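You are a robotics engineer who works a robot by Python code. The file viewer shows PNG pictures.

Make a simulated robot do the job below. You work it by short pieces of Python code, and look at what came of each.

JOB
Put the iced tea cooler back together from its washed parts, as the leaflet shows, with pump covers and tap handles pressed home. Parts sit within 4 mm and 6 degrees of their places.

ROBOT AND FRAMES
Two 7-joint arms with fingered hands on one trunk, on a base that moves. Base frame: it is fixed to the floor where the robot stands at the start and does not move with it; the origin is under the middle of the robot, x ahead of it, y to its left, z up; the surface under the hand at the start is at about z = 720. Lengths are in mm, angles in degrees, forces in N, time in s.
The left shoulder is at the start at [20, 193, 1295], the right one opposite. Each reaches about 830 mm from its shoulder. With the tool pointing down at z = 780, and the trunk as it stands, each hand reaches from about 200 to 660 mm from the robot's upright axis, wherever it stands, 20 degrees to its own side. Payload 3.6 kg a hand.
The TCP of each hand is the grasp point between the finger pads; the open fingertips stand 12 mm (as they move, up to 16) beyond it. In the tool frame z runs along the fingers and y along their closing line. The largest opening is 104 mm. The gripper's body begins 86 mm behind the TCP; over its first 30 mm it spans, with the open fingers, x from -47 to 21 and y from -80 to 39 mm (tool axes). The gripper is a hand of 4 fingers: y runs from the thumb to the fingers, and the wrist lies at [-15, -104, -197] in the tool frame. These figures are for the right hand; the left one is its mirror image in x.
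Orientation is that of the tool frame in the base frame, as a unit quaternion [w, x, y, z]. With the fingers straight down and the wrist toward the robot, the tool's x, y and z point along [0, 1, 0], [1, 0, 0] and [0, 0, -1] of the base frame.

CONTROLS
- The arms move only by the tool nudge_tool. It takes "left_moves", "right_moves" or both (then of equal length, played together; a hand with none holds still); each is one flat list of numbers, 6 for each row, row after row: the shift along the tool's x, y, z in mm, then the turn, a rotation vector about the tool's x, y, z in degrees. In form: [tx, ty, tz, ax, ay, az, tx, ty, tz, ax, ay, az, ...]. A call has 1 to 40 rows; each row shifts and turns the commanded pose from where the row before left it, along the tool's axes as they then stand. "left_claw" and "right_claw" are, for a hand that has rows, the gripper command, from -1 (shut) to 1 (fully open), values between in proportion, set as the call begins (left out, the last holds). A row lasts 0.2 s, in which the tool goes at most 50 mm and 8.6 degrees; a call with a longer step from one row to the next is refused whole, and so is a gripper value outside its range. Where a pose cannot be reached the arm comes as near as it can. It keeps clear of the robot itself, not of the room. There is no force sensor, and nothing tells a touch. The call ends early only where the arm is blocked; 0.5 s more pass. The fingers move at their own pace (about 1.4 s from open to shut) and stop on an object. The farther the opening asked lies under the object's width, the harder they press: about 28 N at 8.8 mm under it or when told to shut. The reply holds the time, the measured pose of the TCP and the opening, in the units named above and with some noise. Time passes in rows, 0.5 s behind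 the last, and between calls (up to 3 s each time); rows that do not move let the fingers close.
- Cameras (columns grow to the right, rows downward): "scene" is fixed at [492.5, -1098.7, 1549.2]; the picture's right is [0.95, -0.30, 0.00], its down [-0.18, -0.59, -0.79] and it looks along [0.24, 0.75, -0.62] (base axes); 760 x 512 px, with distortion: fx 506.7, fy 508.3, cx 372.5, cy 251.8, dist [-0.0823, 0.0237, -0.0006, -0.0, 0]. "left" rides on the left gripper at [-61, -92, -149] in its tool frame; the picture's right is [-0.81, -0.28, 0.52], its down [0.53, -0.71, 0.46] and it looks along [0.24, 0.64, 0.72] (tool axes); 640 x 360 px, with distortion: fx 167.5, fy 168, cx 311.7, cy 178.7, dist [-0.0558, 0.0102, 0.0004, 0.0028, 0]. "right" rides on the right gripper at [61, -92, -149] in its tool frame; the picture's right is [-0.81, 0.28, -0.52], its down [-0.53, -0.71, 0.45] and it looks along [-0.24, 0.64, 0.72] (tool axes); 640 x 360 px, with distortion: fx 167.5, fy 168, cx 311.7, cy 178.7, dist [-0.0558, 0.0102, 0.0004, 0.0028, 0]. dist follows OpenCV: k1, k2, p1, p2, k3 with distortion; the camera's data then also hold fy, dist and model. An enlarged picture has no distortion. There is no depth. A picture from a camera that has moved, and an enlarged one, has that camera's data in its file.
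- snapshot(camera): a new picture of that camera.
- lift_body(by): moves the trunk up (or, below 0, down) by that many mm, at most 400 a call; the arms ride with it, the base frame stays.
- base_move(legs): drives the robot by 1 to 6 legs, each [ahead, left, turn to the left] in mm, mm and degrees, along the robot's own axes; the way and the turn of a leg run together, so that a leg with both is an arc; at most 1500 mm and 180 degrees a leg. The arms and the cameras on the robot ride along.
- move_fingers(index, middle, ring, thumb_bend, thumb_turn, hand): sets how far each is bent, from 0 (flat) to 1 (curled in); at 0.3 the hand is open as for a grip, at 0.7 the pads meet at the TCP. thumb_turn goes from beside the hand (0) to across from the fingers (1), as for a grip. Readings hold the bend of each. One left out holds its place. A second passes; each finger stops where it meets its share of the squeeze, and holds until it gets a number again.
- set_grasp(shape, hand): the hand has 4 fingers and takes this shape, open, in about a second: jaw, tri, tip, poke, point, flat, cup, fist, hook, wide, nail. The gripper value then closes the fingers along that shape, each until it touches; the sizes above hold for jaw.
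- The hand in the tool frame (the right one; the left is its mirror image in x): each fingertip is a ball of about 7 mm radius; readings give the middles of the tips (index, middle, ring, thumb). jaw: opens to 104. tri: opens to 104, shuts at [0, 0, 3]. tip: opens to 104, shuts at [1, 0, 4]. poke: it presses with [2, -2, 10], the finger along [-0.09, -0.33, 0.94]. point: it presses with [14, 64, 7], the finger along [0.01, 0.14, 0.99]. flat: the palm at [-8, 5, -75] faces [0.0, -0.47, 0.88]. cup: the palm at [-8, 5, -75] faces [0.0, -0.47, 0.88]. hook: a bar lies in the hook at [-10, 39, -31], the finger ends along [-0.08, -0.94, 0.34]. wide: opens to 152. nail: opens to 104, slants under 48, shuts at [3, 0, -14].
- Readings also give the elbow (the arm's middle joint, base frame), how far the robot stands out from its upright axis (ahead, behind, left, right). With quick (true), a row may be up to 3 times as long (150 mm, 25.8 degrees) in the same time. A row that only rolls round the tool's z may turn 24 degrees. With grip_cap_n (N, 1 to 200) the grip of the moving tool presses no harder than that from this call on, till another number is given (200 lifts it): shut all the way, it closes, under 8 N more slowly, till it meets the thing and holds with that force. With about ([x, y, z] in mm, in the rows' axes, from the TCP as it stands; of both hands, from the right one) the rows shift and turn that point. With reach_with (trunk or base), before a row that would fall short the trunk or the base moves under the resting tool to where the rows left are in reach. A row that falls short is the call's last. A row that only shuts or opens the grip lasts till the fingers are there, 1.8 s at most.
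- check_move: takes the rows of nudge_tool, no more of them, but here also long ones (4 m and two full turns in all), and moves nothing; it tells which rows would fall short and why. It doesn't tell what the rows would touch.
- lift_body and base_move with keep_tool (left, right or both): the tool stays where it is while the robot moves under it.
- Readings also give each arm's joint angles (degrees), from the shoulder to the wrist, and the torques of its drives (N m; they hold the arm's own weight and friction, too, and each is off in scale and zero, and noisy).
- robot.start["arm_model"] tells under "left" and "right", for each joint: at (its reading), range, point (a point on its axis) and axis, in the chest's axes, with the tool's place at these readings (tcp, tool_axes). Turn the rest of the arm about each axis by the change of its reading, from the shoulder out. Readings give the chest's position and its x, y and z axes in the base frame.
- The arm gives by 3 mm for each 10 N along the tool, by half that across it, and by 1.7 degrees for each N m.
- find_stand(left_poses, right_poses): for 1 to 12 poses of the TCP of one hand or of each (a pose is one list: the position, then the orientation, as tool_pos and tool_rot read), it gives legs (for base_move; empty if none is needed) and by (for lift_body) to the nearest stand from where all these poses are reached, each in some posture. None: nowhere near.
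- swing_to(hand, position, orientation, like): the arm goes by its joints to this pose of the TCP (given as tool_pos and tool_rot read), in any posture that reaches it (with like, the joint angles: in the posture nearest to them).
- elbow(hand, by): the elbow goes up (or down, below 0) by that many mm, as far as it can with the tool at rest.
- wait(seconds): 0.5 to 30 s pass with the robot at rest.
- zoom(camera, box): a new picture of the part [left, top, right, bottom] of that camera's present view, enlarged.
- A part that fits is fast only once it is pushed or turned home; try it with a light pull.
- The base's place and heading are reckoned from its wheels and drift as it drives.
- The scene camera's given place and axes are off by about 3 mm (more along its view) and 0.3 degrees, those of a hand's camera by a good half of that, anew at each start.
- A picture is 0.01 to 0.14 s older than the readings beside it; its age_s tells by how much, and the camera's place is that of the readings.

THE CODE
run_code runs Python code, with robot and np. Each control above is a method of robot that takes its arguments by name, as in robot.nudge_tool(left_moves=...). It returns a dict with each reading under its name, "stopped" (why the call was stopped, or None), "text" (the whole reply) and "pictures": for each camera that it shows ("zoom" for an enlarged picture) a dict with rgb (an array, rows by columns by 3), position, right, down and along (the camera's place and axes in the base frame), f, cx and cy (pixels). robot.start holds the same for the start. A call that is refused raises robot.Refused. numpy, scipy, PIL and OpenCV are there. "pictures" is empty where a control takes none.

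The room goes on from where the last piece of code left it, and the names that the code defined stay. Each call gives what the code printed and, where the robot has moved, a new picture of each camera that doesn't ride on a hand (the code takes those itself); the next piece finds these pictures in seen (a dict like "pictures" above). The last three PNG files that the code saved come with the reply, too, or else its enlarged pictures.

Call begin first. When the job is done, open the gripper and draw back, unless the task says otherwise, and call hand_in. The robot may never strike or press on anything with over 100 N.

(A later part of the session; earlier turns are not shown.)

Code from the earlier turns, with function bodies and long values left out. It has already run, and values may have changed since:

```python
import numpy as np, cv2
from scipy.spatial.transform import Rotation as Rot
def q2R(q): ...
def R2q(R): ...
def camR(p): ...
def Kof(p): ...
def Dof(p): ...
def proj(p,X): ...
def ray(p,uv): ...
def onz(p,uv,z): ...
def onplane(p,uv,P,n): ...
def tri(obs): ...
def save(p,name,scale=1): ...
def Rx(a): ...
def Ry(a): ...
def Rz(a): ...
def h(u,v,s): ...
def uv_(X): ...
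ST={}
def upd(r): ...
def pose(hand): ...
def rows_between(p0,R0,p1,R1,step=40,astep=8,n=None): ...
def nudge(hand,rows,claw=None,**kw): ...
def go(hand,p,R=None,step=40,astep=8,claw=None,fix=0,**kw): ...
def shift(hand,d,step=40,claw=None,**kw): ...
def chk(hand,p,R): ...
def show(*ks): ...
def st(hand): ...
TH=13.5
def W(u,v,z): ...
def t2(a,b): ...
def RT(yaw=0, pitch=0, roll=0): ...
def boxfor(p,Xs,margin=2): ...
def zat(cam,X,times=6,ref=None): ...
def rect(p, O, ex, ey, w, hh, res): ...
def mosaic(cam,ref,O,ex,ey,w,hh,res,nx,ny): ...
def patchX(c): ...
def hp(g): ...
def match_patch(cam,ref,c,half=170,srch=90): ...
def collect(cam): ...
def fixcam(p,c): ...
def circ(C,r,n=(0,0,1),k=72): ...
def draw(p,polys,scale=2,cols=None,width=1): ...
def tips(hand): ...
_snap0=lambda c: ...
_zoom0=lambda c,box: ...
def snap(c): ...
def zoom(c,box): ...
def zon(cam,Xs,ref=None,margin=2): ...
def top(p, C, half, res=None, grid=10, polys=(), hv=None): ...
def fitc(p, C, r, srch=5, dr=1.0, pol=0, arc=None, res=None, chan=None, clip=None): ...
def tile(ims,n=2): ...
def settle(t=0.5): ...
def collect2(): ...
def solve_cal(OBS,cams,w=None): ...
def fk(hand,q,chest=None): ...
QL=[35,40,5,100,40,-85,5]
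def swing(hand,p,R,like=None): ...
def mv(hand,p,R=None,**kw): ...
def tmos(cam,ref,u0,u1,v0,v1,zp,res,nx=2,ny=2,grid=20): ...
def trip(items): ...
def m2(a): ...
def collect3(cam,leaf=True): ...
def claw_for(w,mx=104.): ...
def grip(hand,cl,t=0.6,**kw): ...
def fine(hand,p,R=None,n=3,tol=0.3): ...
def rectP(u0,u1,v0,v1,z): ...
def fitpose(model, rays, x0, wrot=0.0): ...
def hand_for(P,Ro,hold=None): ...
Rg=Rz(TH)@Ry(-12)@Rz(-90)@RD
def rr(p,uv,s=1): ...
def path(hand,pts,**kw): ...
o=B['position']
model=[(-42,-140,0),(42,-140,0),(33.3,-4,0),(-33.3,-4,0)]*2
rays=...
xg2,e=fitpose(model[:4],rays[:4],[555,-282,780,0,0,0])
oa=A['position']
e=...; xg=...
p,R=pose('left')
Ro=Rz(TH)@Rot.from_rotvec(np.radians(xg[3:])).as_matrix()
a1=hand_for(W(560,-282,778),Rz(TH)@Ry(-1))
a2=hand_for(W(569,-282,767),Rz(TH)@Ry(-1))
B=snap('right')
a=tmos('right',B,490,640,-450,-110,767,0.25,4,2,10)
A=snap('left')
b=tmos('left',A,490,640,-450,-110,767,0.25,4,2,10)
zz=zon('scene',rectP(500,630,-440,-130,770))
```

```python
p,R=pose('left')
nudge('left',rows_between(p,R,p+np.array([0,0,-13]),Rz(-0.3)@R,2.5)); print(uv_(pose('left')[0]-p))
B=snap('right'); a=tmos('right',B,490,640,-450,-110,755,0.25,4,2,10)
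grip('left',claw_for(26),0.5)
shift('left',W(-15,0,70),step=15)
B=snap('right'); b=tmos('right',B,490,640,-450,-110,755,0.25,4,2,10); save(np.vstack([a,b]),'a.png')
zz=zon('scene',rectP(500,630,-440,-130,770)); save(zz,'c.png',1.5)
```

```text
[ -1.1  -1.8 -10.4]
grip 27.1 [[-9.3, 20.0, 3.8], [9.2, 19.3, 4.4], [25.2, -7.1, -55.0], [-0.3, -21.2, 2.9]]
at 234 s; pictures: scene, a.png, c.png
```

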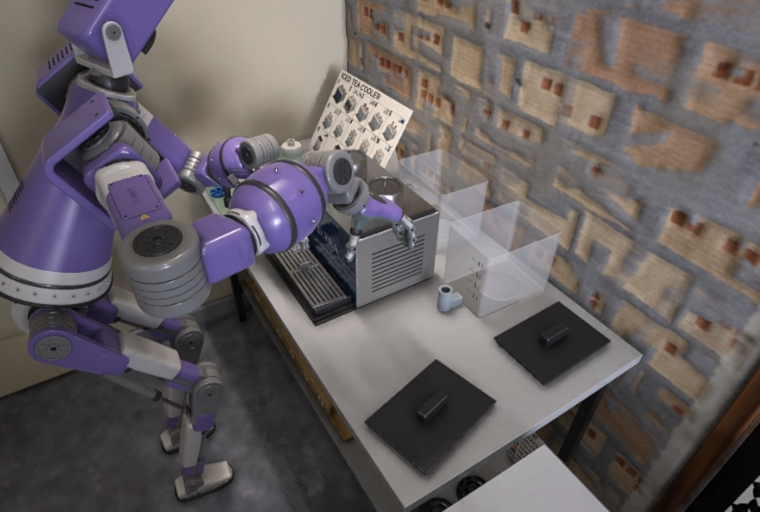

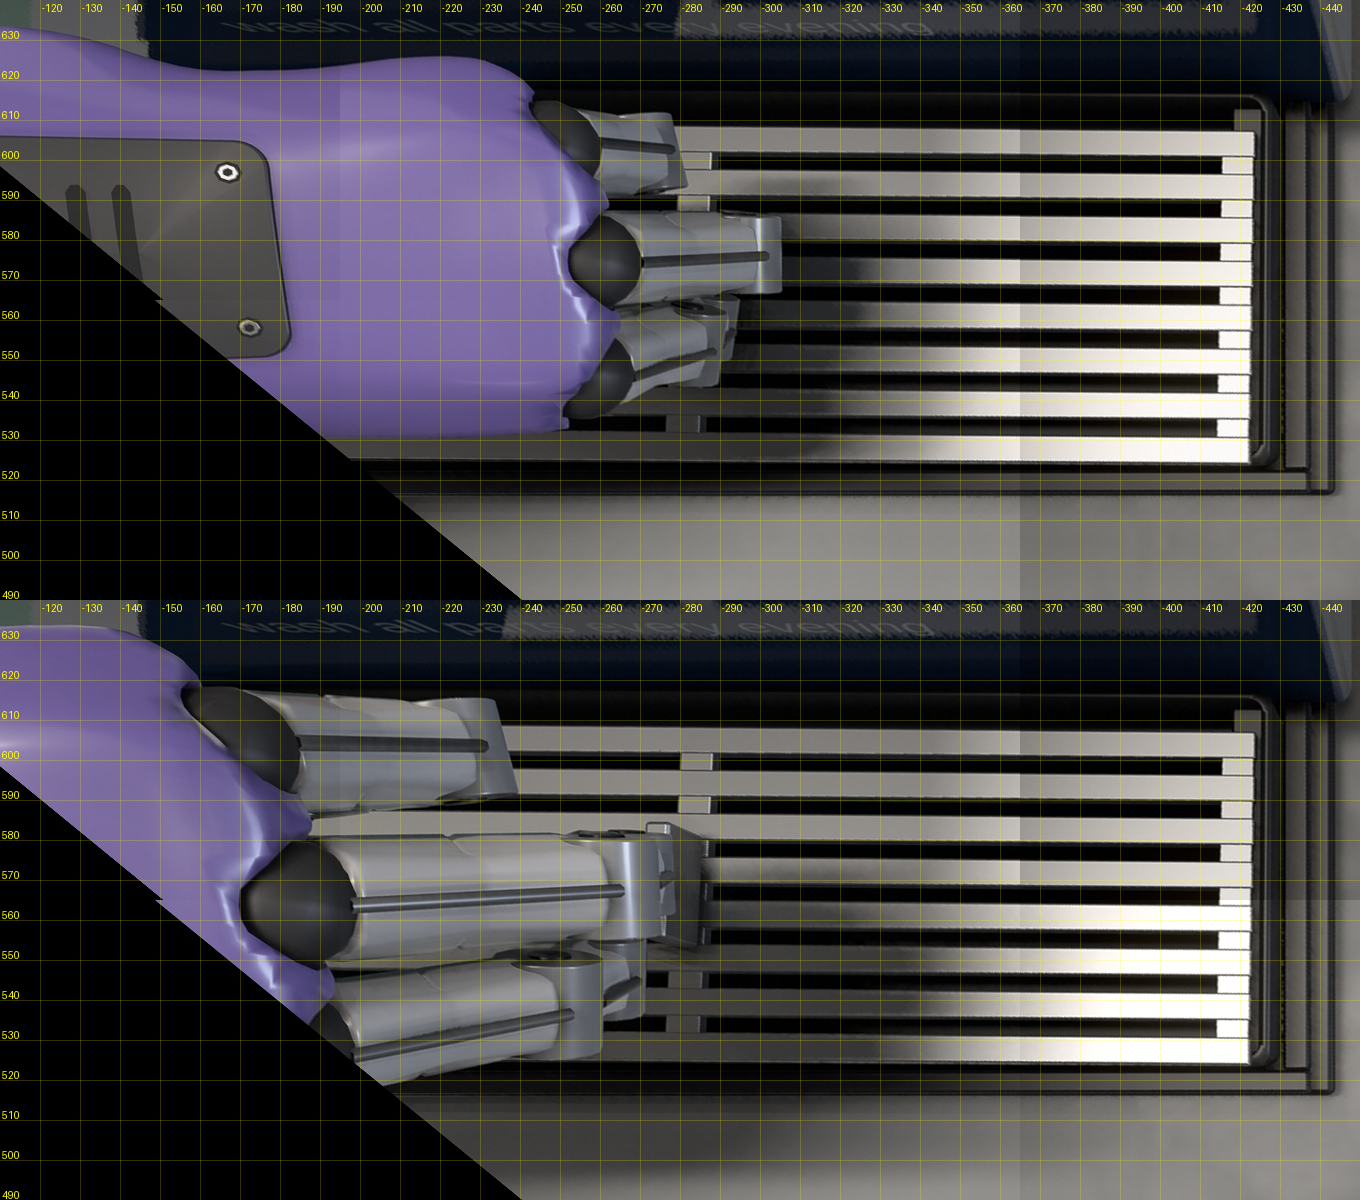

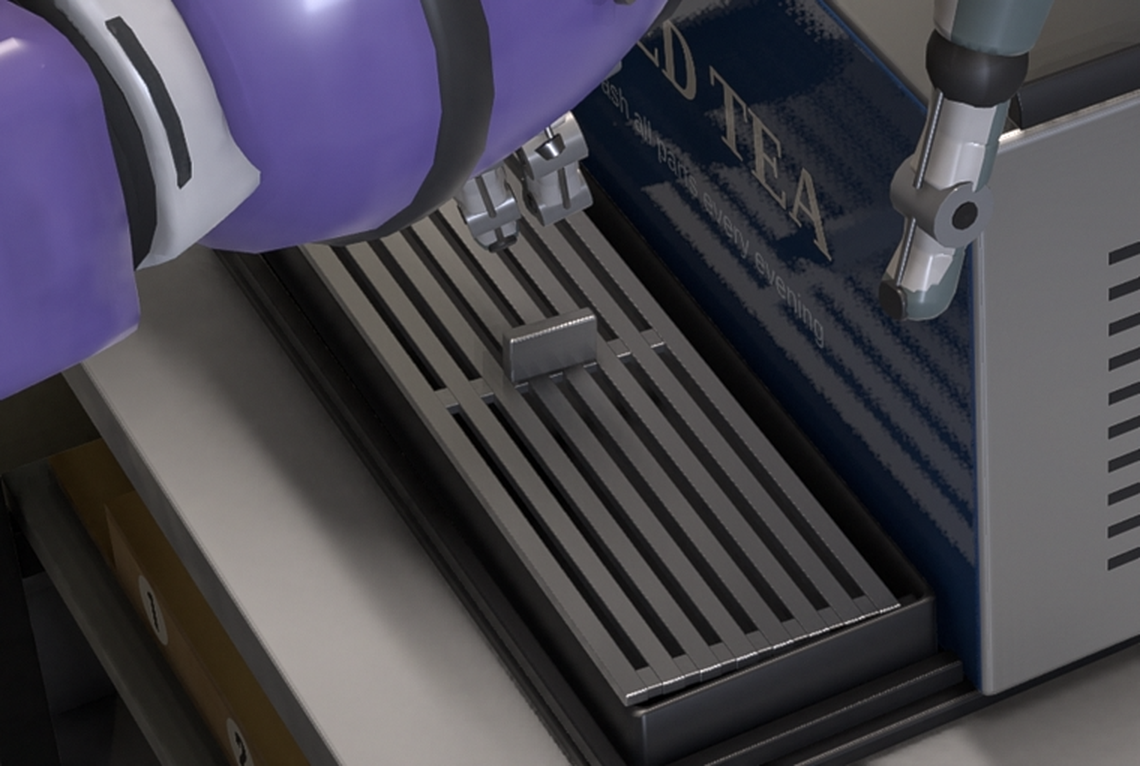

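```python
upd(robot.set_grasp(shape='poke',hand='left')); print(ST['left_fingertips'])
def tipto(hand,P,R,i=0,**kw):
    t=np.array(ST[hand+'_fingertips'][i]); return mv(hand,np.array(P)-R@t,R,**kw)
def tipfine(hand,P,R,i=0,n=1):
    t=np.array(ST[hand+'_fingertips'][i]); return fine(hand,np.array(P)-R@t,R,n)
tipto('left',W(536,-282.5,790),Rg,step=12); tipto('left',W(538,-282.5,768),Rg,step=5); tipfine('left',W(540,-282.5,768),Rg)
print(uv_(tips('left')[0]))
B=snap('right'); b=tmos('right',B,490,640,-450,-210,768,0.2,3,2,10); save(b,'a.png')
zz=zat('scene',W(560,-282,765),6); save(zz,'c.png',1.5)
```

```text
[[-2.5, 7.2, 5.3], [9.6, -4.3, -45.3], [25.6, -6.4, -48.7], [-11.0, 0.6, -38.7]]
go: off by [-0.9 -2.5  0.2] 0.5 deg
go: off by [0.8 2.  0.3] 0.4 deg
fine err [-2.2 -0.1 -0.8] 0.48
[ 539.1 -281.7  767.3]
at 239 s; pictures: scene, a.png, c.png
```

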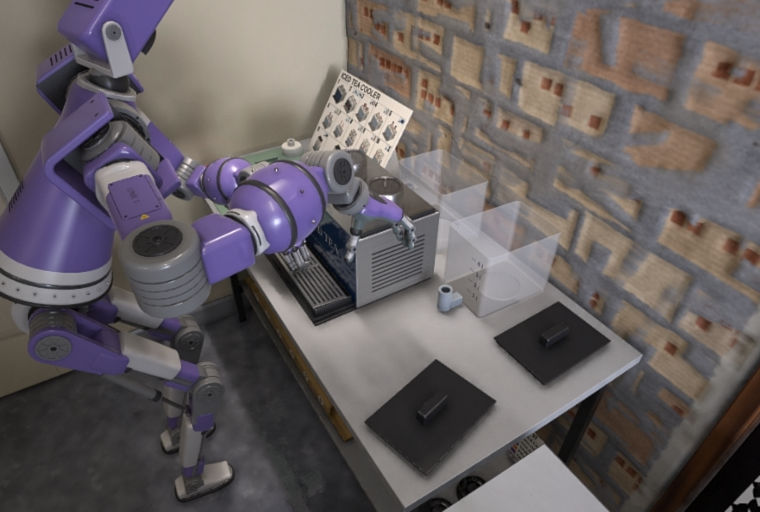

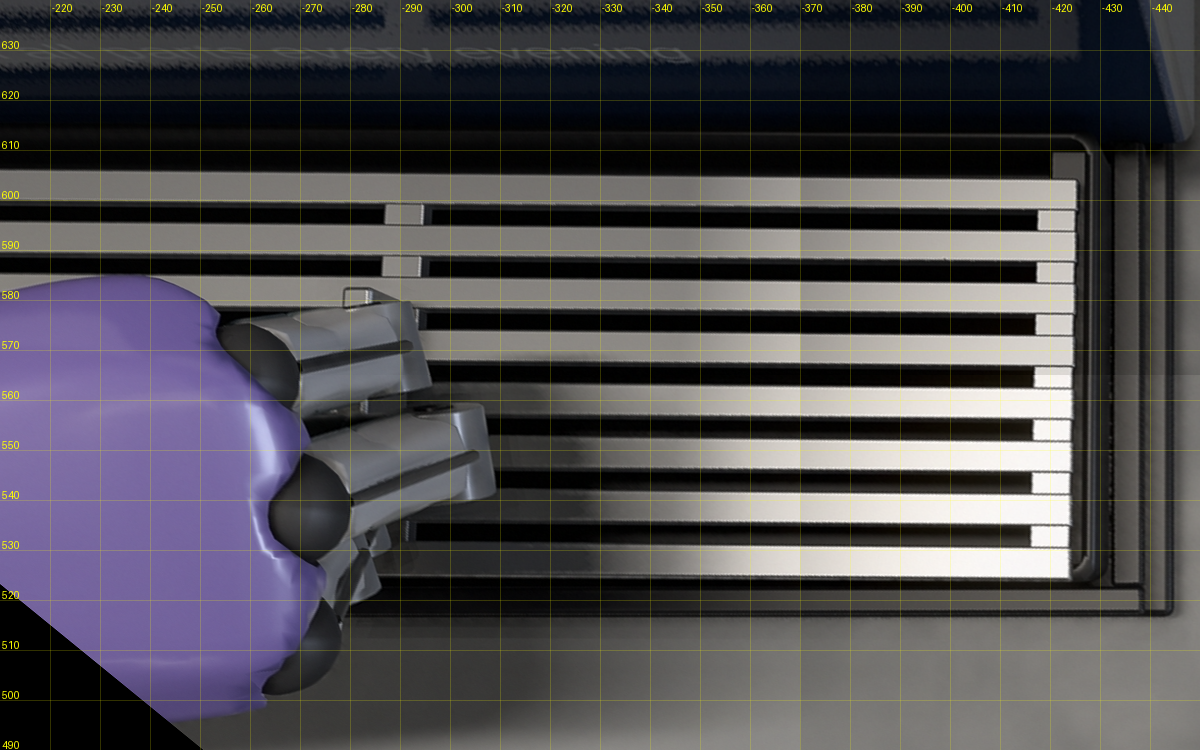

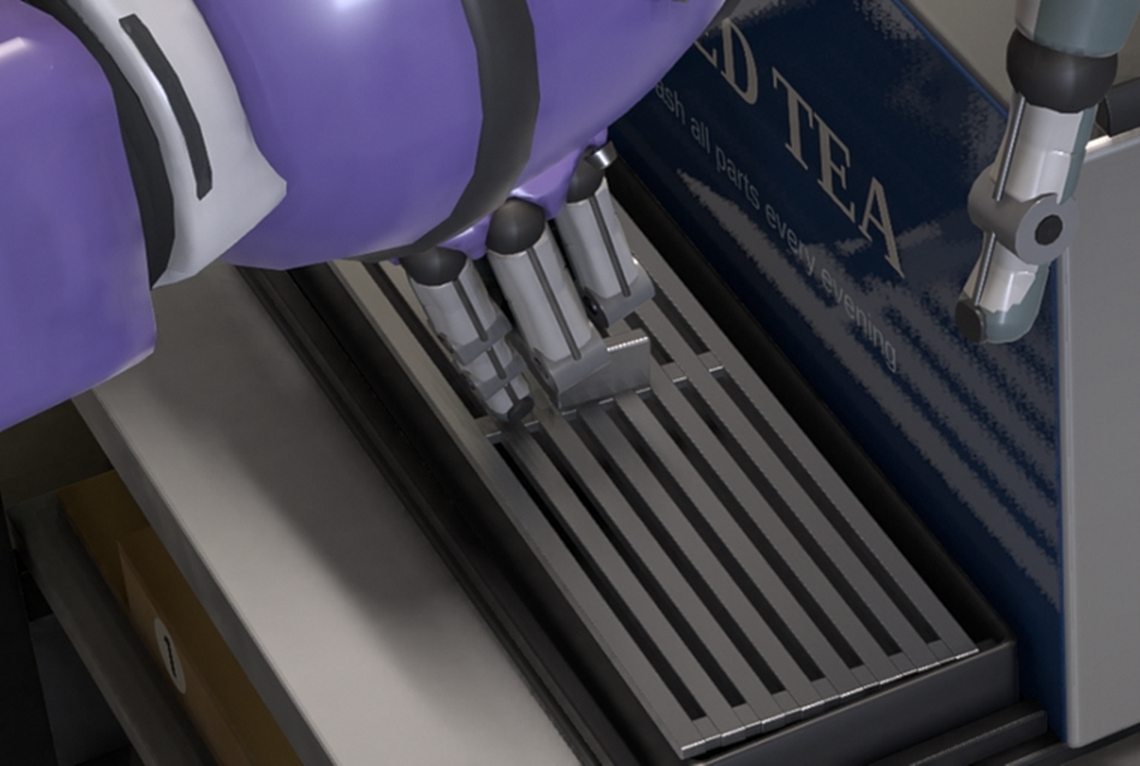

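```python
ims=[]
for d in [6,2,2]:
    shift('left',W(d,0,0),step=1); print(uv_(tips('left')[0]))
    zz=zon('right',rectP(515,620,-440,-400,755)); ims.append(top(zz,W(570,-415,755),55,0.16,10,hv=30))
save(tile(ims,3),'a.png')
zz=zat('scene',W(560,-330,765),6); save(zz,'c.png',1.5)
```

```text
[ 545.5 -284.8  767.7]
[ 550.4 -283.5  768.6]
[ 551.6 -282.4  767.8]
at 243 s; pictures: scene, a.png, c.png
```

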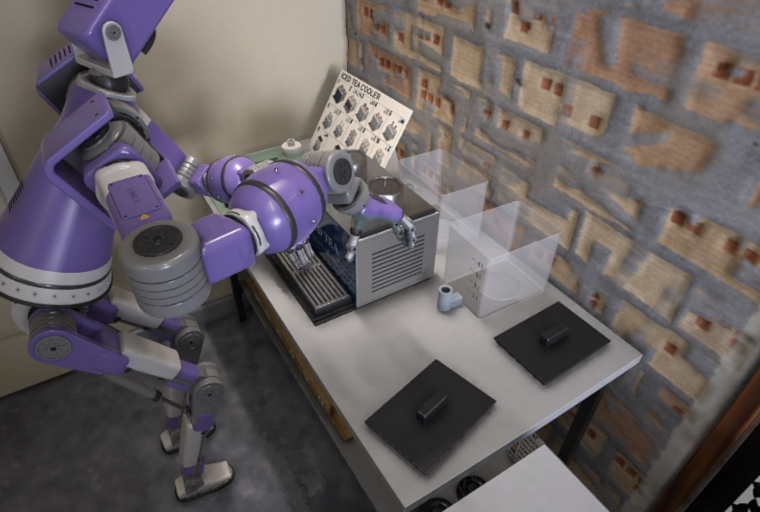

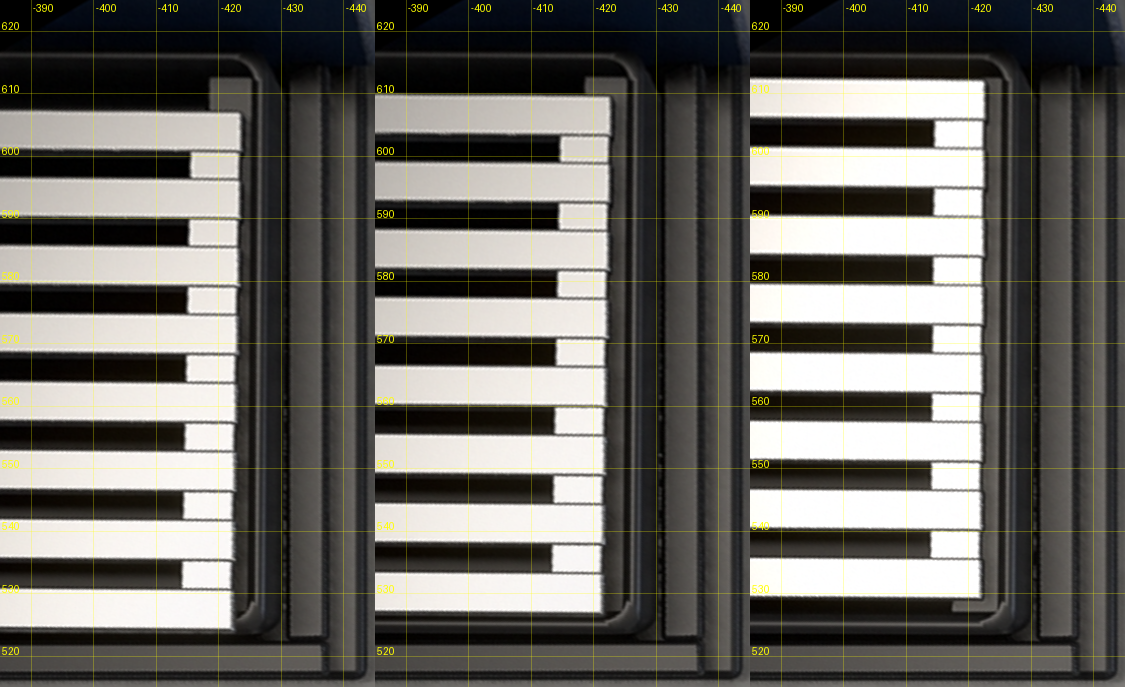

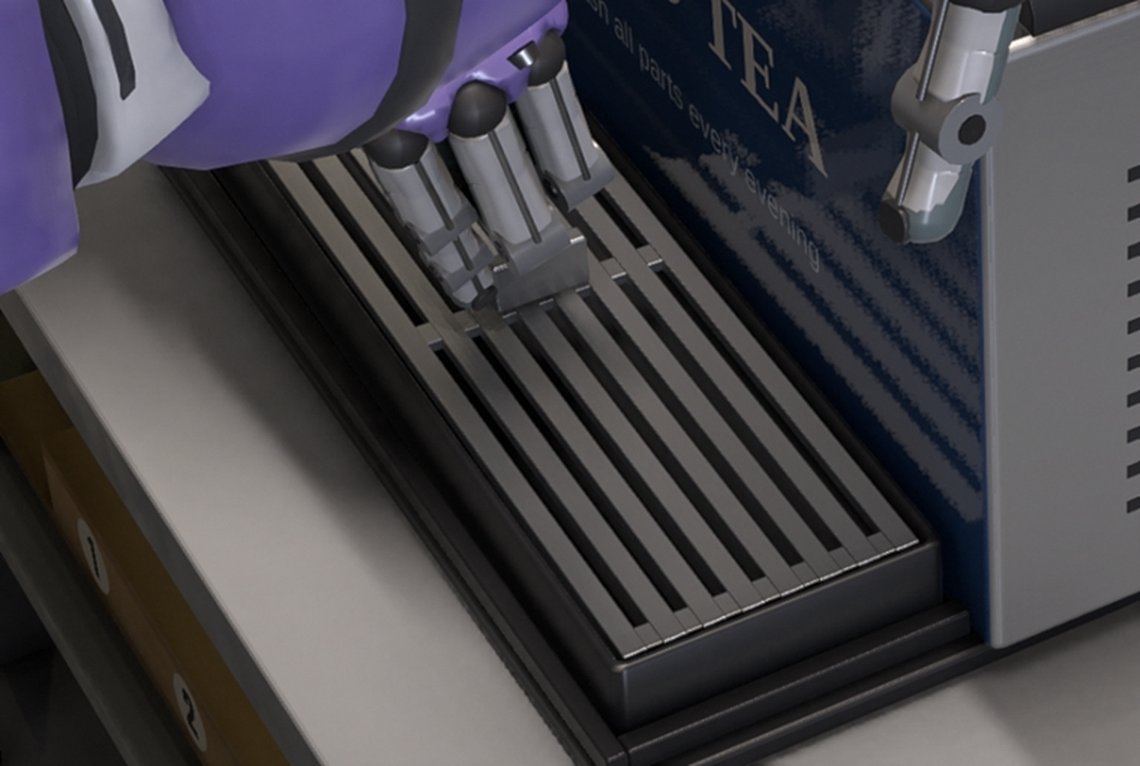

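```python
shift('left',W(-10,0,5),step=5); shift('left',W(-15,0,100),step=25)
mv('left',W(520,-100,900),RT(-50)); st('left')
upd(robot.set_grasp(shape='tri',hand='left'))
mv('left',W(560,-80,980),RT(-40)); settle(); st('left')
A=snap('left'); print(uv_(A['position'])); b=tmos('left',A,490,640,-450,-110,755,0.25,4,2,10); save(b,'a.png'); save(A,'l.png',1.5)
```

```text
Traceback (most recent call last):
  File "code53", line 3, in <module>
    mv('left',W(520,-100,900),RT(-50)); st('left')
    ~~^^^^^^^^^^^^^^^^^^^^^^^^^^^^^^^^
RuntimeError: left hand would fall short: row 5 (row 5: joint 4 at its end (1 is at the shoulder); short by 14.0 mm and 3.0 degrees; the last pose is in reach with the trunk moved by 50.0 mm; with reach_with the robot looks for a place from which the rows are in reach)
left fingertips at the last pose, as now bent (base frame): [[527.0, 22.0, 896.0], [531.0, 34.0, 946.0], [538.0, 48.0, 954.0], [523.0, 21.0, 940
at 246 s; pictures: scene
```

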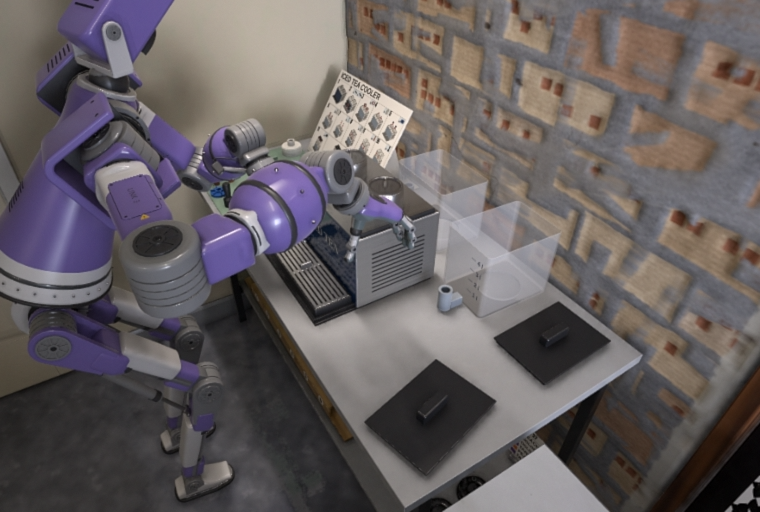

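```python
r=upd(robot.lift_body(by=120)); st('left'); st('right'); print(uv_(ST['chest position']))
upd(robot.set_grasp(shape='tri',hand='left'))
mv('left',W(560,-100,1000),RT(-40)); settle(); st('left')
A=snap('left'); print(uv_(A['position'])); b=tmos('left',A,490,640,-450,-110,755,0.25,4,2,10); save(b,'a.png'); save(A,'l.png',1.5)
```

```text
left [ 579.  -151.9  993.9] w 0.0 q [55.1, 9.2, -60.6, 108.8, 46.1, -78.6, -17.8] elb [394.0, 169.8, 1075.2]
right [ 726.5 -369.  1077.1] w 103.9 q [76.4, 85.0, -66.6, 111.5, 69.1, -56.3, 31.2] elb [384.1, -567.8, 1282.0]
[ 175.3 -139.8 1299.6]
go: off by [ 0.1  2.9 -2. ] 0.3 deg
left [568.2  36.1 998.3] w 95.7 q [40.2, 30.8, -39.4, 127.3, 37.0, -86.7, 18.2] elb [292.2, 266.9, 1061.6]
[ 452.6  -83.  1149.9]
at 257 s; pictures: scene, a.png, l.png
```

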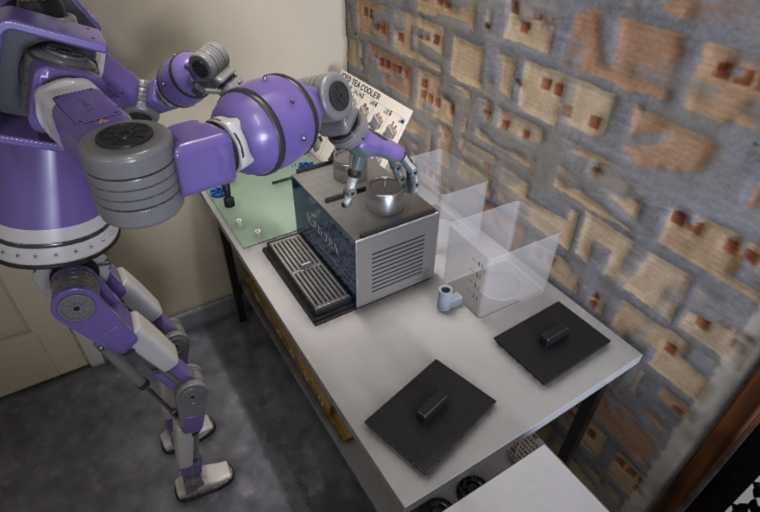

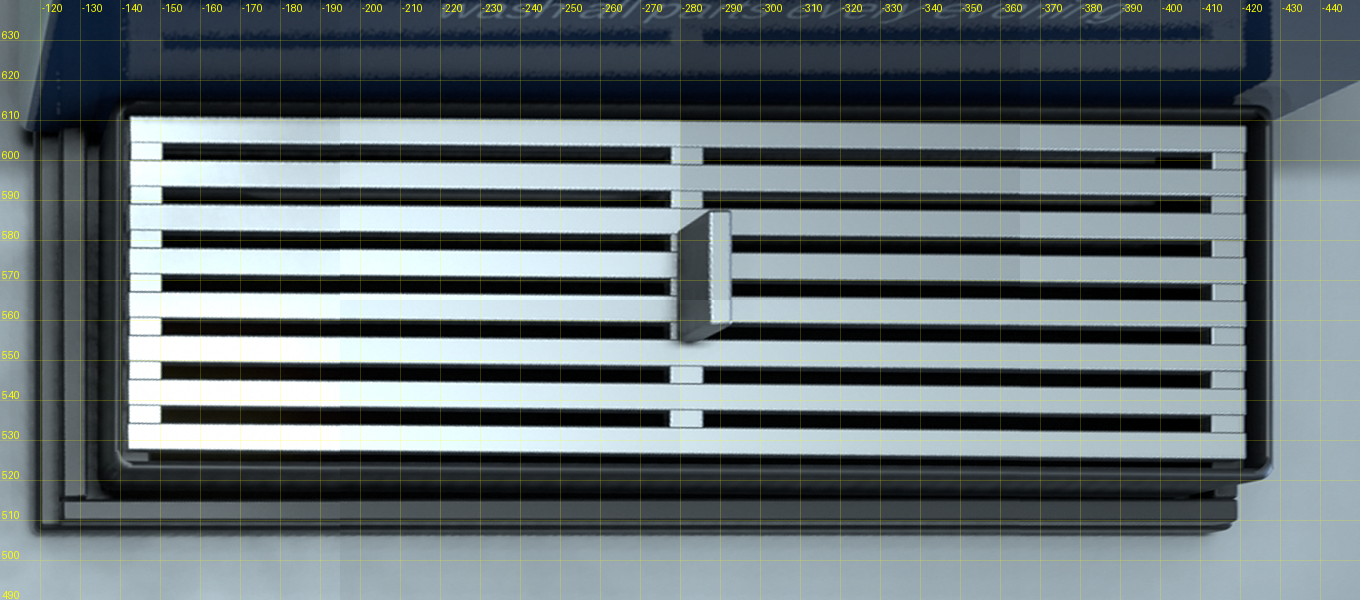

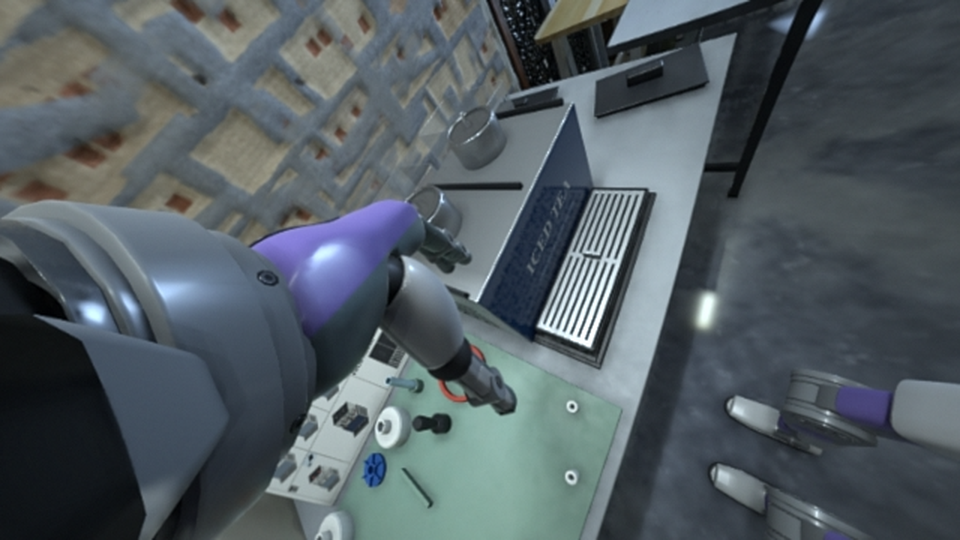

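```python
mv('left',W(720,-150,1080),RT(-30)); settle(); st('left')
mv('right',W(740,-480,1060),RT(40)); settle(); st('right')
A=snap('left'); B=snap('right'); print(uv_(A['position']),uv_(B['position']))
a=tmos('left',A,610,860,-460,-100,977,0.3,4,3,10); save(a,'a.png')
b=tmos('right',B,610,860,-460,-100,977,0.3,4,3,10); save(b,'b.png')
```

```text
go: off by [-2.5 -1.8  3.8] 0.2 deg
left [ 732.1   20.6 1084.3] w 95.7 q [66.9, 12.4, -41.2, 92.0, 36.6, -88.6, 18.0] elb [428.9, 201.0, 1134.9]
go: off by [-0.  -2.4  0.8] 0.4 deg
right [ 831.9 -296.9 1061. ] w 103.9 q [81.1, 55.4, -62.2, 68.3, 95.5, -63.9, -35.1] elb [503.8, -471.7, 1237.1]
[ 609.3 -156.1 1235.2] [ 630.2 -496.  1213.4]
at 280 s; pictures: scene, a.png, b.png
```

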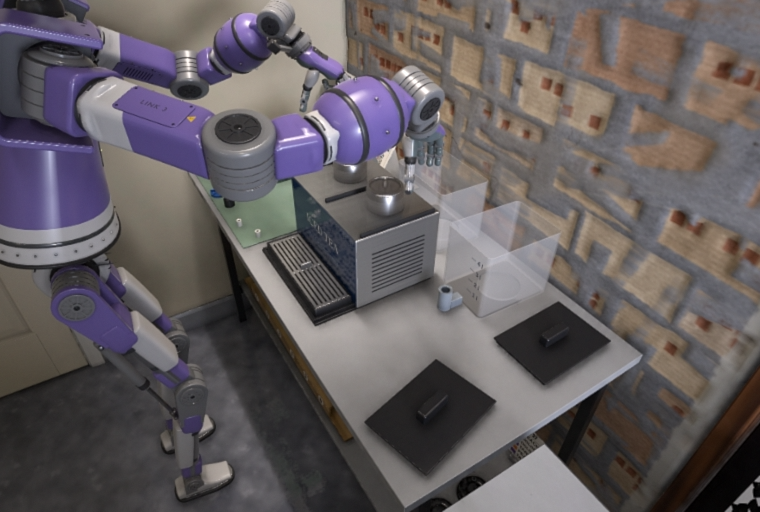

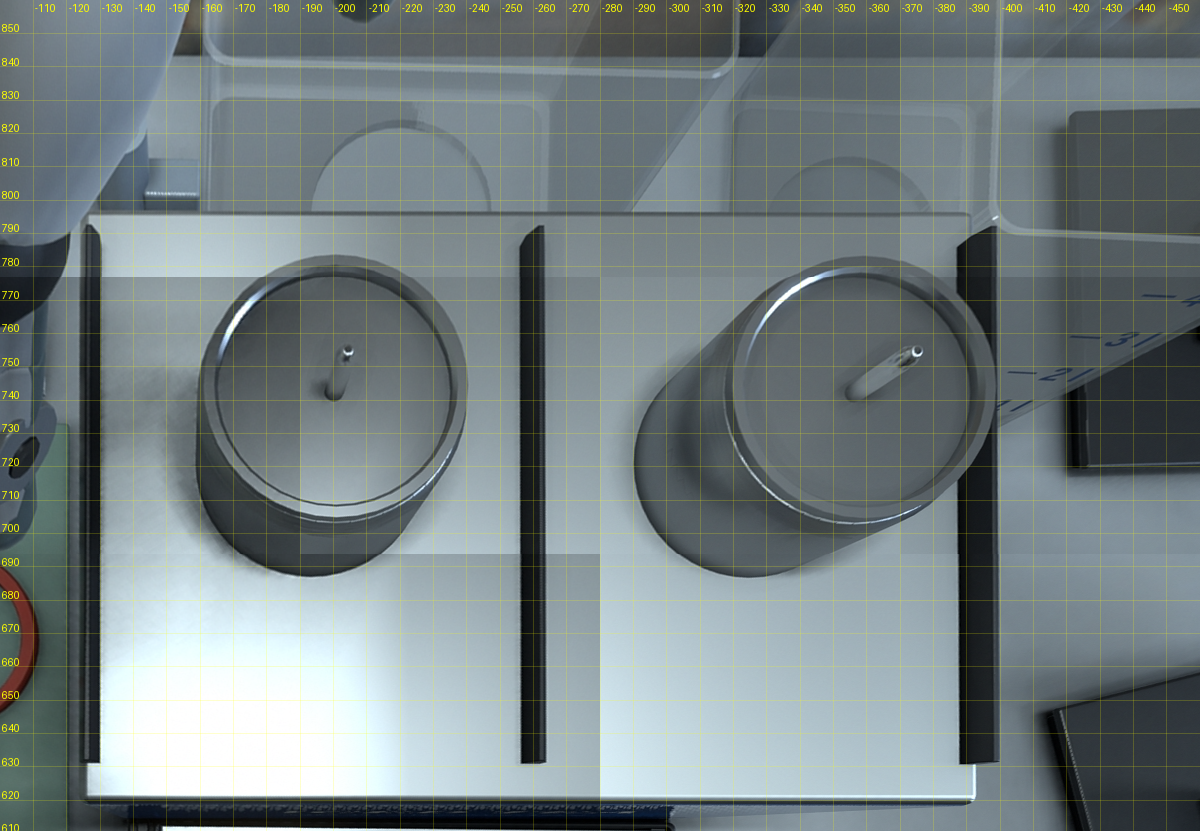

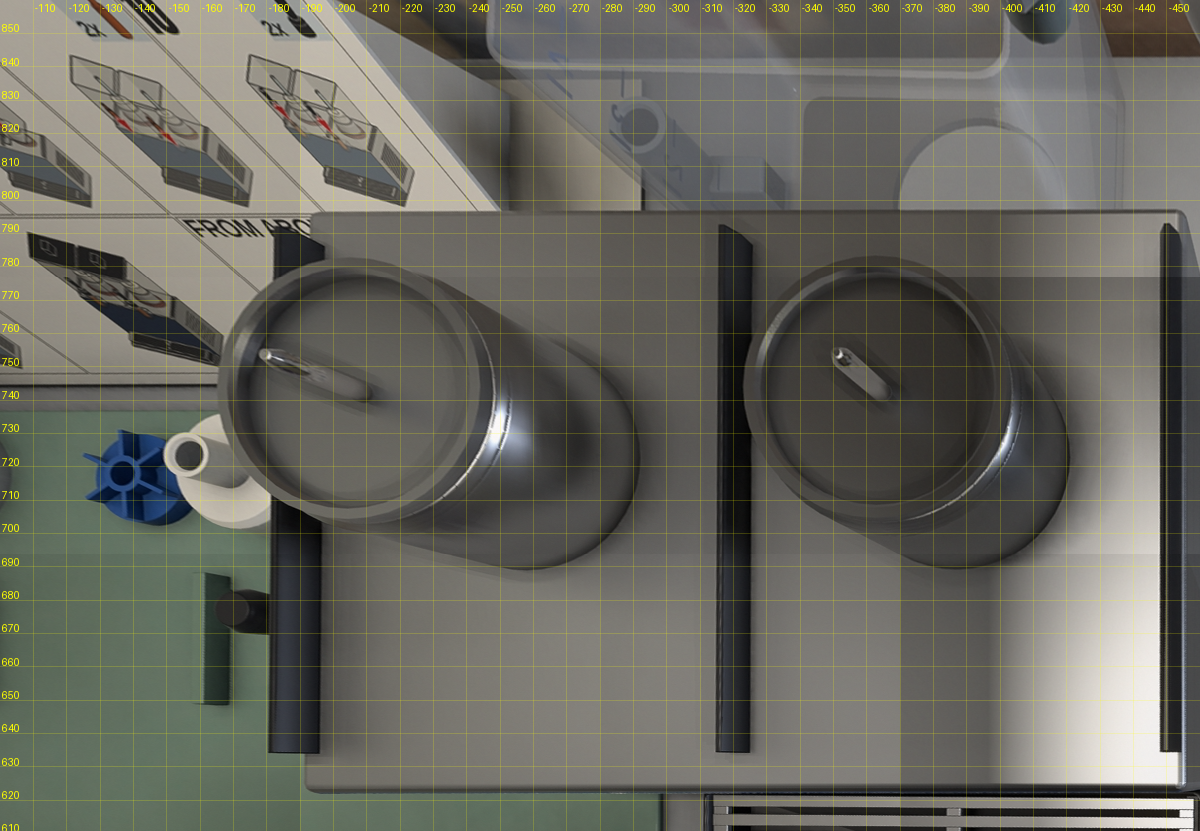

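```python
def m3(a): return W(860-0.3*a[1],-100-0.3*a[0],977)
for nm,a,b in [('pinL top',(348,351),(264,355)),('pinR top',(917,351),(840,354)),('pinL base',(333,391),(366,393)),('pinR base',(855,393),(881,394)),('rimL',(334,388),(357,390)),('rimR',(861,389),(878,388)),('top FL',(86,801),(305,792)),('top BR',(971,213),(1186,211)),('top FR',(975,801),(1183,790)),('top BL',(88,213),(312,212)),('railM front',(543,763),(716,752))]:
    X,e=trip([(A['position'],m3(a)),(B['position'],m3(b))]); print(nm,uv_(X),e)
za=zat('left',W(743,-203,985),6,A); zb=zat('right',W(743,-361,985),6,B); save(tile([za['rgb'],zb['rgb']],1),'a.png',2)
def rimpos(cam='left',C=W(743.5,-202,974)):
    zz=zon(cam,circ(C,44),A); c,r_,s=fitc(zz,C,40,4,0); return c,s
log=[]
p00=pose('left')[0]; c0,_=rimpos(); cmd=np.zeros(3)
for d in [(0,0,0),(.5,0,0),(.5,0,0),(.5,0,0),(.5,0,0),(-.5,0,0),(-.5,0,0),(-.5,0,0),(-.5,0,0),(0,1,0),(0,1,0),(0,-1,0),(0,-1,0),(0,0,-5),(0,0,-5),(0,0,-5),(0,0,0),(0,0,0)]:
    shift('left',W(*d)); cmd+=d; pa=uv_(pose('left')[0]-p00); settle(1.0); c,s=rimpos()
    print('cmd',cmd,'read',pa,uv_(pose('left')[0]-p00),'seen shift',uv_(c-c0)[:2],round(s,2),ST['chest position'])
```

```text
pinL top [ 745.1 -201.3  993.6] [0.22, 0.22]
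pinR top [ 745.6 -361.6  992.8] [0.12, 0.12]
pinL base [ 745.9 -201.1  970. ] [0.41, 0.41]
pinR base [ 744.8 -361.   971.1] [0.25, 0.25]
rimL [ 745.7 -201.   972.2] [0.36, 0.36]
rimR [ 745.3 -361.3  973.2] [0.07, 0.07]
top FL [ 621.3 -119.3  921. ] [0.7, 0.7]
top BR [ 839.1 -445.6  917.3] [0.22, 0.22]
top FR [ 621.6 -444.9  919.8] [0.38, 0.38]
top BL [ 837.2 -119.8  919.5] [0.35, 0.35]
railM front [ 635.  -281.1  933. ] [0.18, 0.18]
cmd [0. 0. 0.] read [0. 0. 0.] [0. 0. 0.] seen shift [-0. -0.] 0.67 [201.1, -96.1, 1298.6]
cmd [0.5 0.  0. ] read [ 1.2 -1.2 -1.6] [ 1.2 -1.2 -1.6] seen shift [-0.8  0.6] 0.67 [201.1, -96.1, 1298.6]
cmd [1. 0. 0.] read [ 3.  -0.1 -1.8] [ 2.9 -0.2 -1.7] seen shift [-1.2  0. ] 0.68 [201.1, -96.1, 1298.6]
cmd [1.5 0.  0. ] read [ 4.6 -0.5 -1.8] [ 4.6 -0.6 -1.7] seen shift [-3.   0.6] 0.56 [201.1, -96.1, 1298.6]
cmd [2. 0. 0.] read [ 4.6 -0.6 -1.6] [ 4.6 -0.6 -1.7] seen shift [-3.   0.7] 0.56 [201.1, -96.1, 1298.6]
cmd [1.5 0.  0. ] read [ 4.6 -1.6 -2.4] [ 4.7 -1.5 -2.4] seen shift [-0.6  0. ] 0.69 [201.1, -96.1, 1298.6]
cmd [1. 0. 0.] read [ 4.8 -2.5 -3.5] [ 4.8 -2.3 -3.5] seen shift [-1.2 -0.4] 0.69 [201.1, -96.1, 1298.6]
cmd [0.5 0.  0. ] read [ 3.2 -2.6 -1.7] [ 3.2 -2.4 -2. ] seen shift [-1.7 -0.2] 0.68 [201.1, -96.1, 1298.6]
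cmd [0. 0. 0.] read [ 1.9 -1.6 -1.8] [ 1.9 -1.5 -1.9] seen shift [-0.5 -1.1] 0.68 [201.1, -96.1, 1298.6]
cmd [0. 1. 0.] read [ 2.3 -0.9 -2.4] [ 2.3 -0.9 -2.3] seen shift [-0.5 -0.4] 0.68 [201.1, -96.1, 1298.6]
cmd [0. 2. 0.] read [ 3.3  1.8 -1.8] [ 3.4  1.6 -1.7] seen shift [-1.6 -0. ] 0.67 [201.1, -96.1, 1298.6]
cmd [0. 1. 0.] read [ 3.4  1.6 -1.7] [ 3.4  1.6 -1.7] seen shift [-1.6 -0.1] 0.67 [201.1, -96.1, 1298.6]
cmd [0. 0. 0.] read [ 1.6 -2.1 -2.9] [ 1.5 -2.1 -2.9] seen shift [-0.9  0.6] 0.65 [201.1, -96.1, 1298.6]
cmd [ 0.  0. -5.] read [ 2.4 -0.4 -9.1] [ 2.4 -0.5 -8.8] seen shift [-1.  -1.2] 0.67 [201.1, -96.1, 1298.6]
cmd [  0.   0. -10.] read [  3.2  -0.6 -12.7] [  3.2  -0.6 -12.4] seen shift [-1.1 -0.1] 0.67 [201.1, -96.1, 1298.6]
cmd [  0.   0. -15.] read [  3.2  -0.  -17.6] [  3.1   0.2 -17.7] seen shift [-0.8 -0.3] 0.67 [201.1, -96.1, 1298.6]
cmd [  0.   0. -15.] read [  3.1   0.2 -17.7] [  3.1   0.2 -17.7] seen shift [-0.7 -0.3] 0.67 [201.1, -96.1, 1298.6]
cmd [  0.   0. -15.] read [  3.1   0.2 -17.7] [  3.1   0.2 -17.7] seen shift [-0.8 -0.3] 0.67 [201.1, -96.1, 1298.6]
at 333 s; pictures: scene, a.png
```

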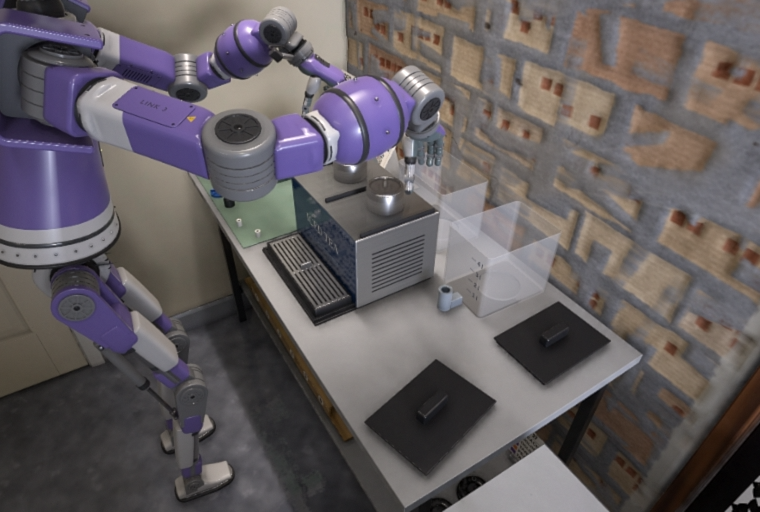

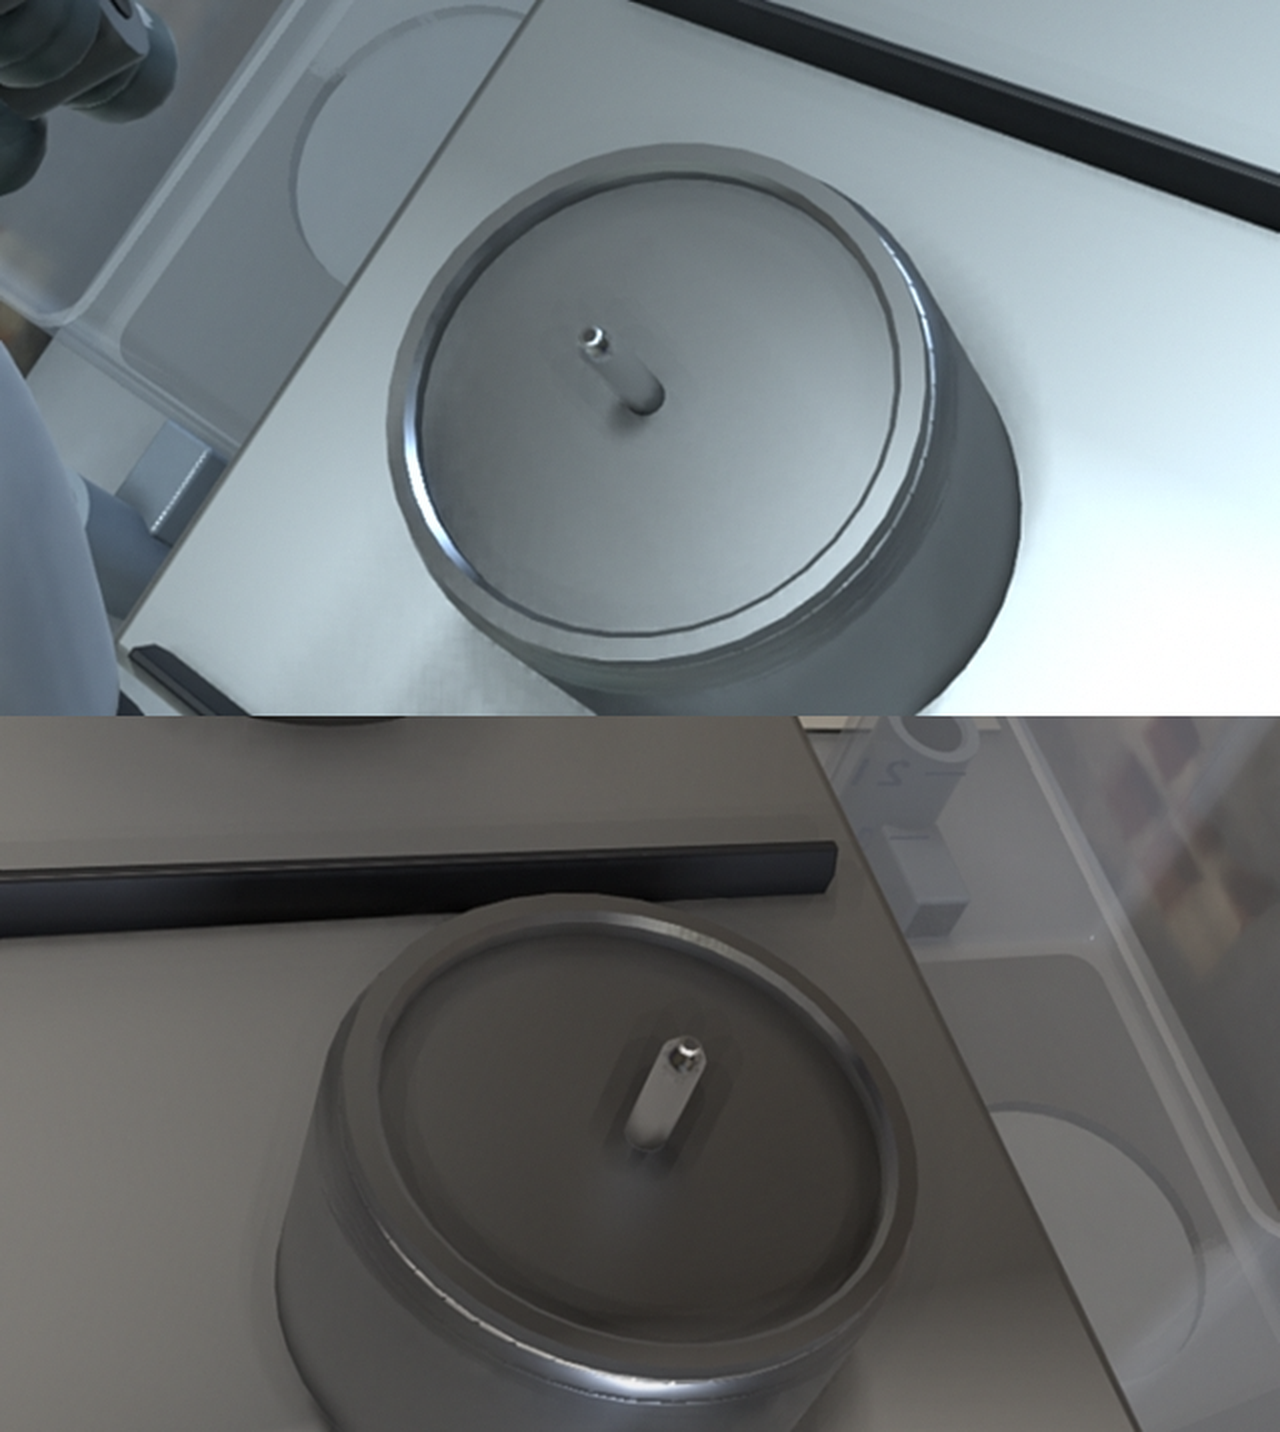

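```python
lib6=r'''
CMD={}; CN={}
def resync(hand,n=1): CMD[hand]=pose(hand); CN[hand]=n
def cmd(hand): return CMD[hand][0].copy(),CMD[hand][1].copy()
def _apply(hand,rows):
    p,R=cmd(hand)
    for r in np.array(rows,float).reshape(-1,6):
        p=p+R@r[:3]; R=R@Rot.from_rotvec(np.radians(r[3:])).as_matrix()
    CMD[hand]=(p,R)
def err(hand):
    p,R=pose(hand); pc,Rc=CMD[hand]; return p-pc,np.degrees(Rot.from_matrix(R@Rc.T).as_rotvec())
def learn(hand):
    e,a=err(hand); CN[hand]+=1; k=max(1/CN[hand],0.08); pc,Rc=CMD[hand]
    CMD[hand]=(pc+k*e,Rot.from_rotvec(np.radians(a*k)).as_matrix()@Rc)
def nudge(hand,rows,claw=None,free=False,**kw):
    a={hand+'_moves':[float(x) for x in rows]}
    if claw is not None: a[hand+'_claw']=float(claw)
    a.update(kw); r=upd(robot.nudge_tool(**a)); _apply(hand,rows)
    if 'short' in r['text'] or r['stopped']:
        print([x for x in r['text'].split('\n') if 'short' in x]); resync(hand)
    elif free: learn(hand)
    return r
def path(hand,pts,astep=6,free=True,check=True,**kw):
    p0,R0=cmd(hand); rows=[]
    for p1,R1,s in pts:
        R1=R0 if R1 is None else R1
        rows+=rows_between(p0,R0,np.array(p1,float),R1,s,astep); p0,R0=np.array(p1,float),R1
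    for i in range(0,len(rows),240):
        if check:
            c=robot.check_move(**{hand+'_moves':rows[i:i+240]})['text']
            if not c.startswith('every'): raise RuntimeError(c[:420])
        r=nudge(hand,rows[i:i+240],free=free,**kw)
        if r['stopped']: raise RuntimeError('stopped')
    return r
def mv(hand,p,R=None,step=35,astep=7,**kw): return path(hand,[(p,R,step)],astep,**kw)
def shift(hand,d,step=35,free=False,**kw): return path(hand,[(cmd(hand)[0]+np.array(d,float),None,step)],free=free,**kw)
def chk(hand,p,R):
    p0,R0=cmd(hand)
    return robot.check_move(**{hand+'_moves':rows_between(p0,R0,np.array(p,float),R,50,8.5)[:240]})['text']
def st(hand):
    p,R=pose(hand); e,a=err(hand)
    print(hand,uv_(p),'err',uv_(e),uv_(a),'w',ST[hand+'_gripper_width'],'q',np.round(ST[hand+'_joint angles']).astype(int),'elb',np.round(uv_(ST[hand+'_elbow'])).astype(int))
def swing(hand,p,R,like=None):
    r=upd(robot.swing_to(hand=hand,position=[float(a) for a in p],orientation=[float(a) for a in R2q(R)],like=like or QL)); CMD[hand]=(np.array(p,float),R); CN[hand]=6; st(hand); return r
def _ride(f):
    old={h_:pose(h_) for h_ in CMD}; r=upd(f())
    for h_ in CMD:
        (p0,R0),(p1,R1)=old[h_],pose(h_); D=R1@R0.T; pc,Rc=CMD[h_]; CMD[h_]=(p1+D@(pc-p0),D@Rc); CN[h_]=min(CN[h_],3)
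    return r
def base_to(u,v,head=None):
    x,y,a=ST['robot x, y, heading']; head=TH if head is None else head
    d=Rz(-a)@(W(u,v,0)-np.array([x,y,0])); r=_ride(lambda:robot.base_move(legs=[[float(d[0]),float(d[1]),float(head-a)]]))
    x,y,a=ST['robot x, y, heading']; print('base',uv_([x,y,0])[:2],a); return r
def lift(by):
    r=upd(robot.lift_body(by=by)); resync('left'); resync('right'); print('chest',uv_(ST['chest position'])); return r
def elbow(hand,by): r=upd(robot.elbow(hand=hand,by=by)); st(hand); return r
def shape(hand,s): return upd(robot.set_grasp(shape=s,hand=hand))
def fingers(hand,**kw): r=upd(robot.move_fingers(hand=hand,**kw)); print(ST[hand+'_fingertips']); return r
'''
open('lib6.py','w').write(lib6); exec(lib6)
resync('left'); resync('right')
CYL=[W(745.5,-201,973),W(745.4,-361.3,973)]
mv('right',W(700,-540,1080),RT(30)); st('right')
mv('left',W(700,0,1030),RT(-35)); st('left')
G=W(719.4,-19.6,736)
mv('left',G+[0,0,70],RT(-35)); st('left')
fingers('left',index=0.24,middle=0.24,thumb_bend=0.24)
A=snap('left'); zz=zon('left',circ(G,60),A); c,r_,s=fitc(zz,G,51,4,1.5,chan=[1,-1,0],pol=-1); c2,r2,s2=fitc(zz,G,43,4,1.5,chan=[1,-1,0],pol=1); print(uv_(c),r_,s,uv_(c2),r2,s2)
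save(top(zz,G,70,polys=[circ(c,r_),circ(c2,r2)]),'a.png'); print(chk('left',G+[0,0,-2],RT(-35))[:200])
```

```text
right [ 701.2 -538.5 1080.3] err [0.6 0.8 0.2] [ 0.1  0.  -0. ] w 103.9 q [ 79  67 -60  78  95 -62 -26] elb [ 331 -611 1251]
left [ 697.    -2.4 1029.8] err [-1.5 -1.2 -0.1] [-0.  -0.2 -0.1] w 95.7 q [ 53  33 -31 100  50 -80   1] elb [ 393  211 1108]
left [718.5 -21.6 808.5] err [-0.6 -1.4  1.7] [ 0.   0.2 -0.1] w 95.7 q [ 44  22 -38  68  44 -49 -16] elb [ 374  150 1055]
[[-7.0, 67.0, -0.1], [12.2, 69.4, 2.3], [25.4, -6.2, -54.5], [-0.2, -63.6, 0.4]]
[722.1 -16.1 736. ] 51.98415520876849 0.5723541442214256 [723.8 -16.2 736. ] 43.50346737477766 0.493554491889475
every row is in reach
left fingertips at the last pose, as now bent (base frame): [[762.0, 118.0, 734.0], [772.0, 134.0, 732.0], [706.0, 175.0, 789.0], [644.0, 172.0, 734.0]]
at 342 s; pictures: scene, a.png
```

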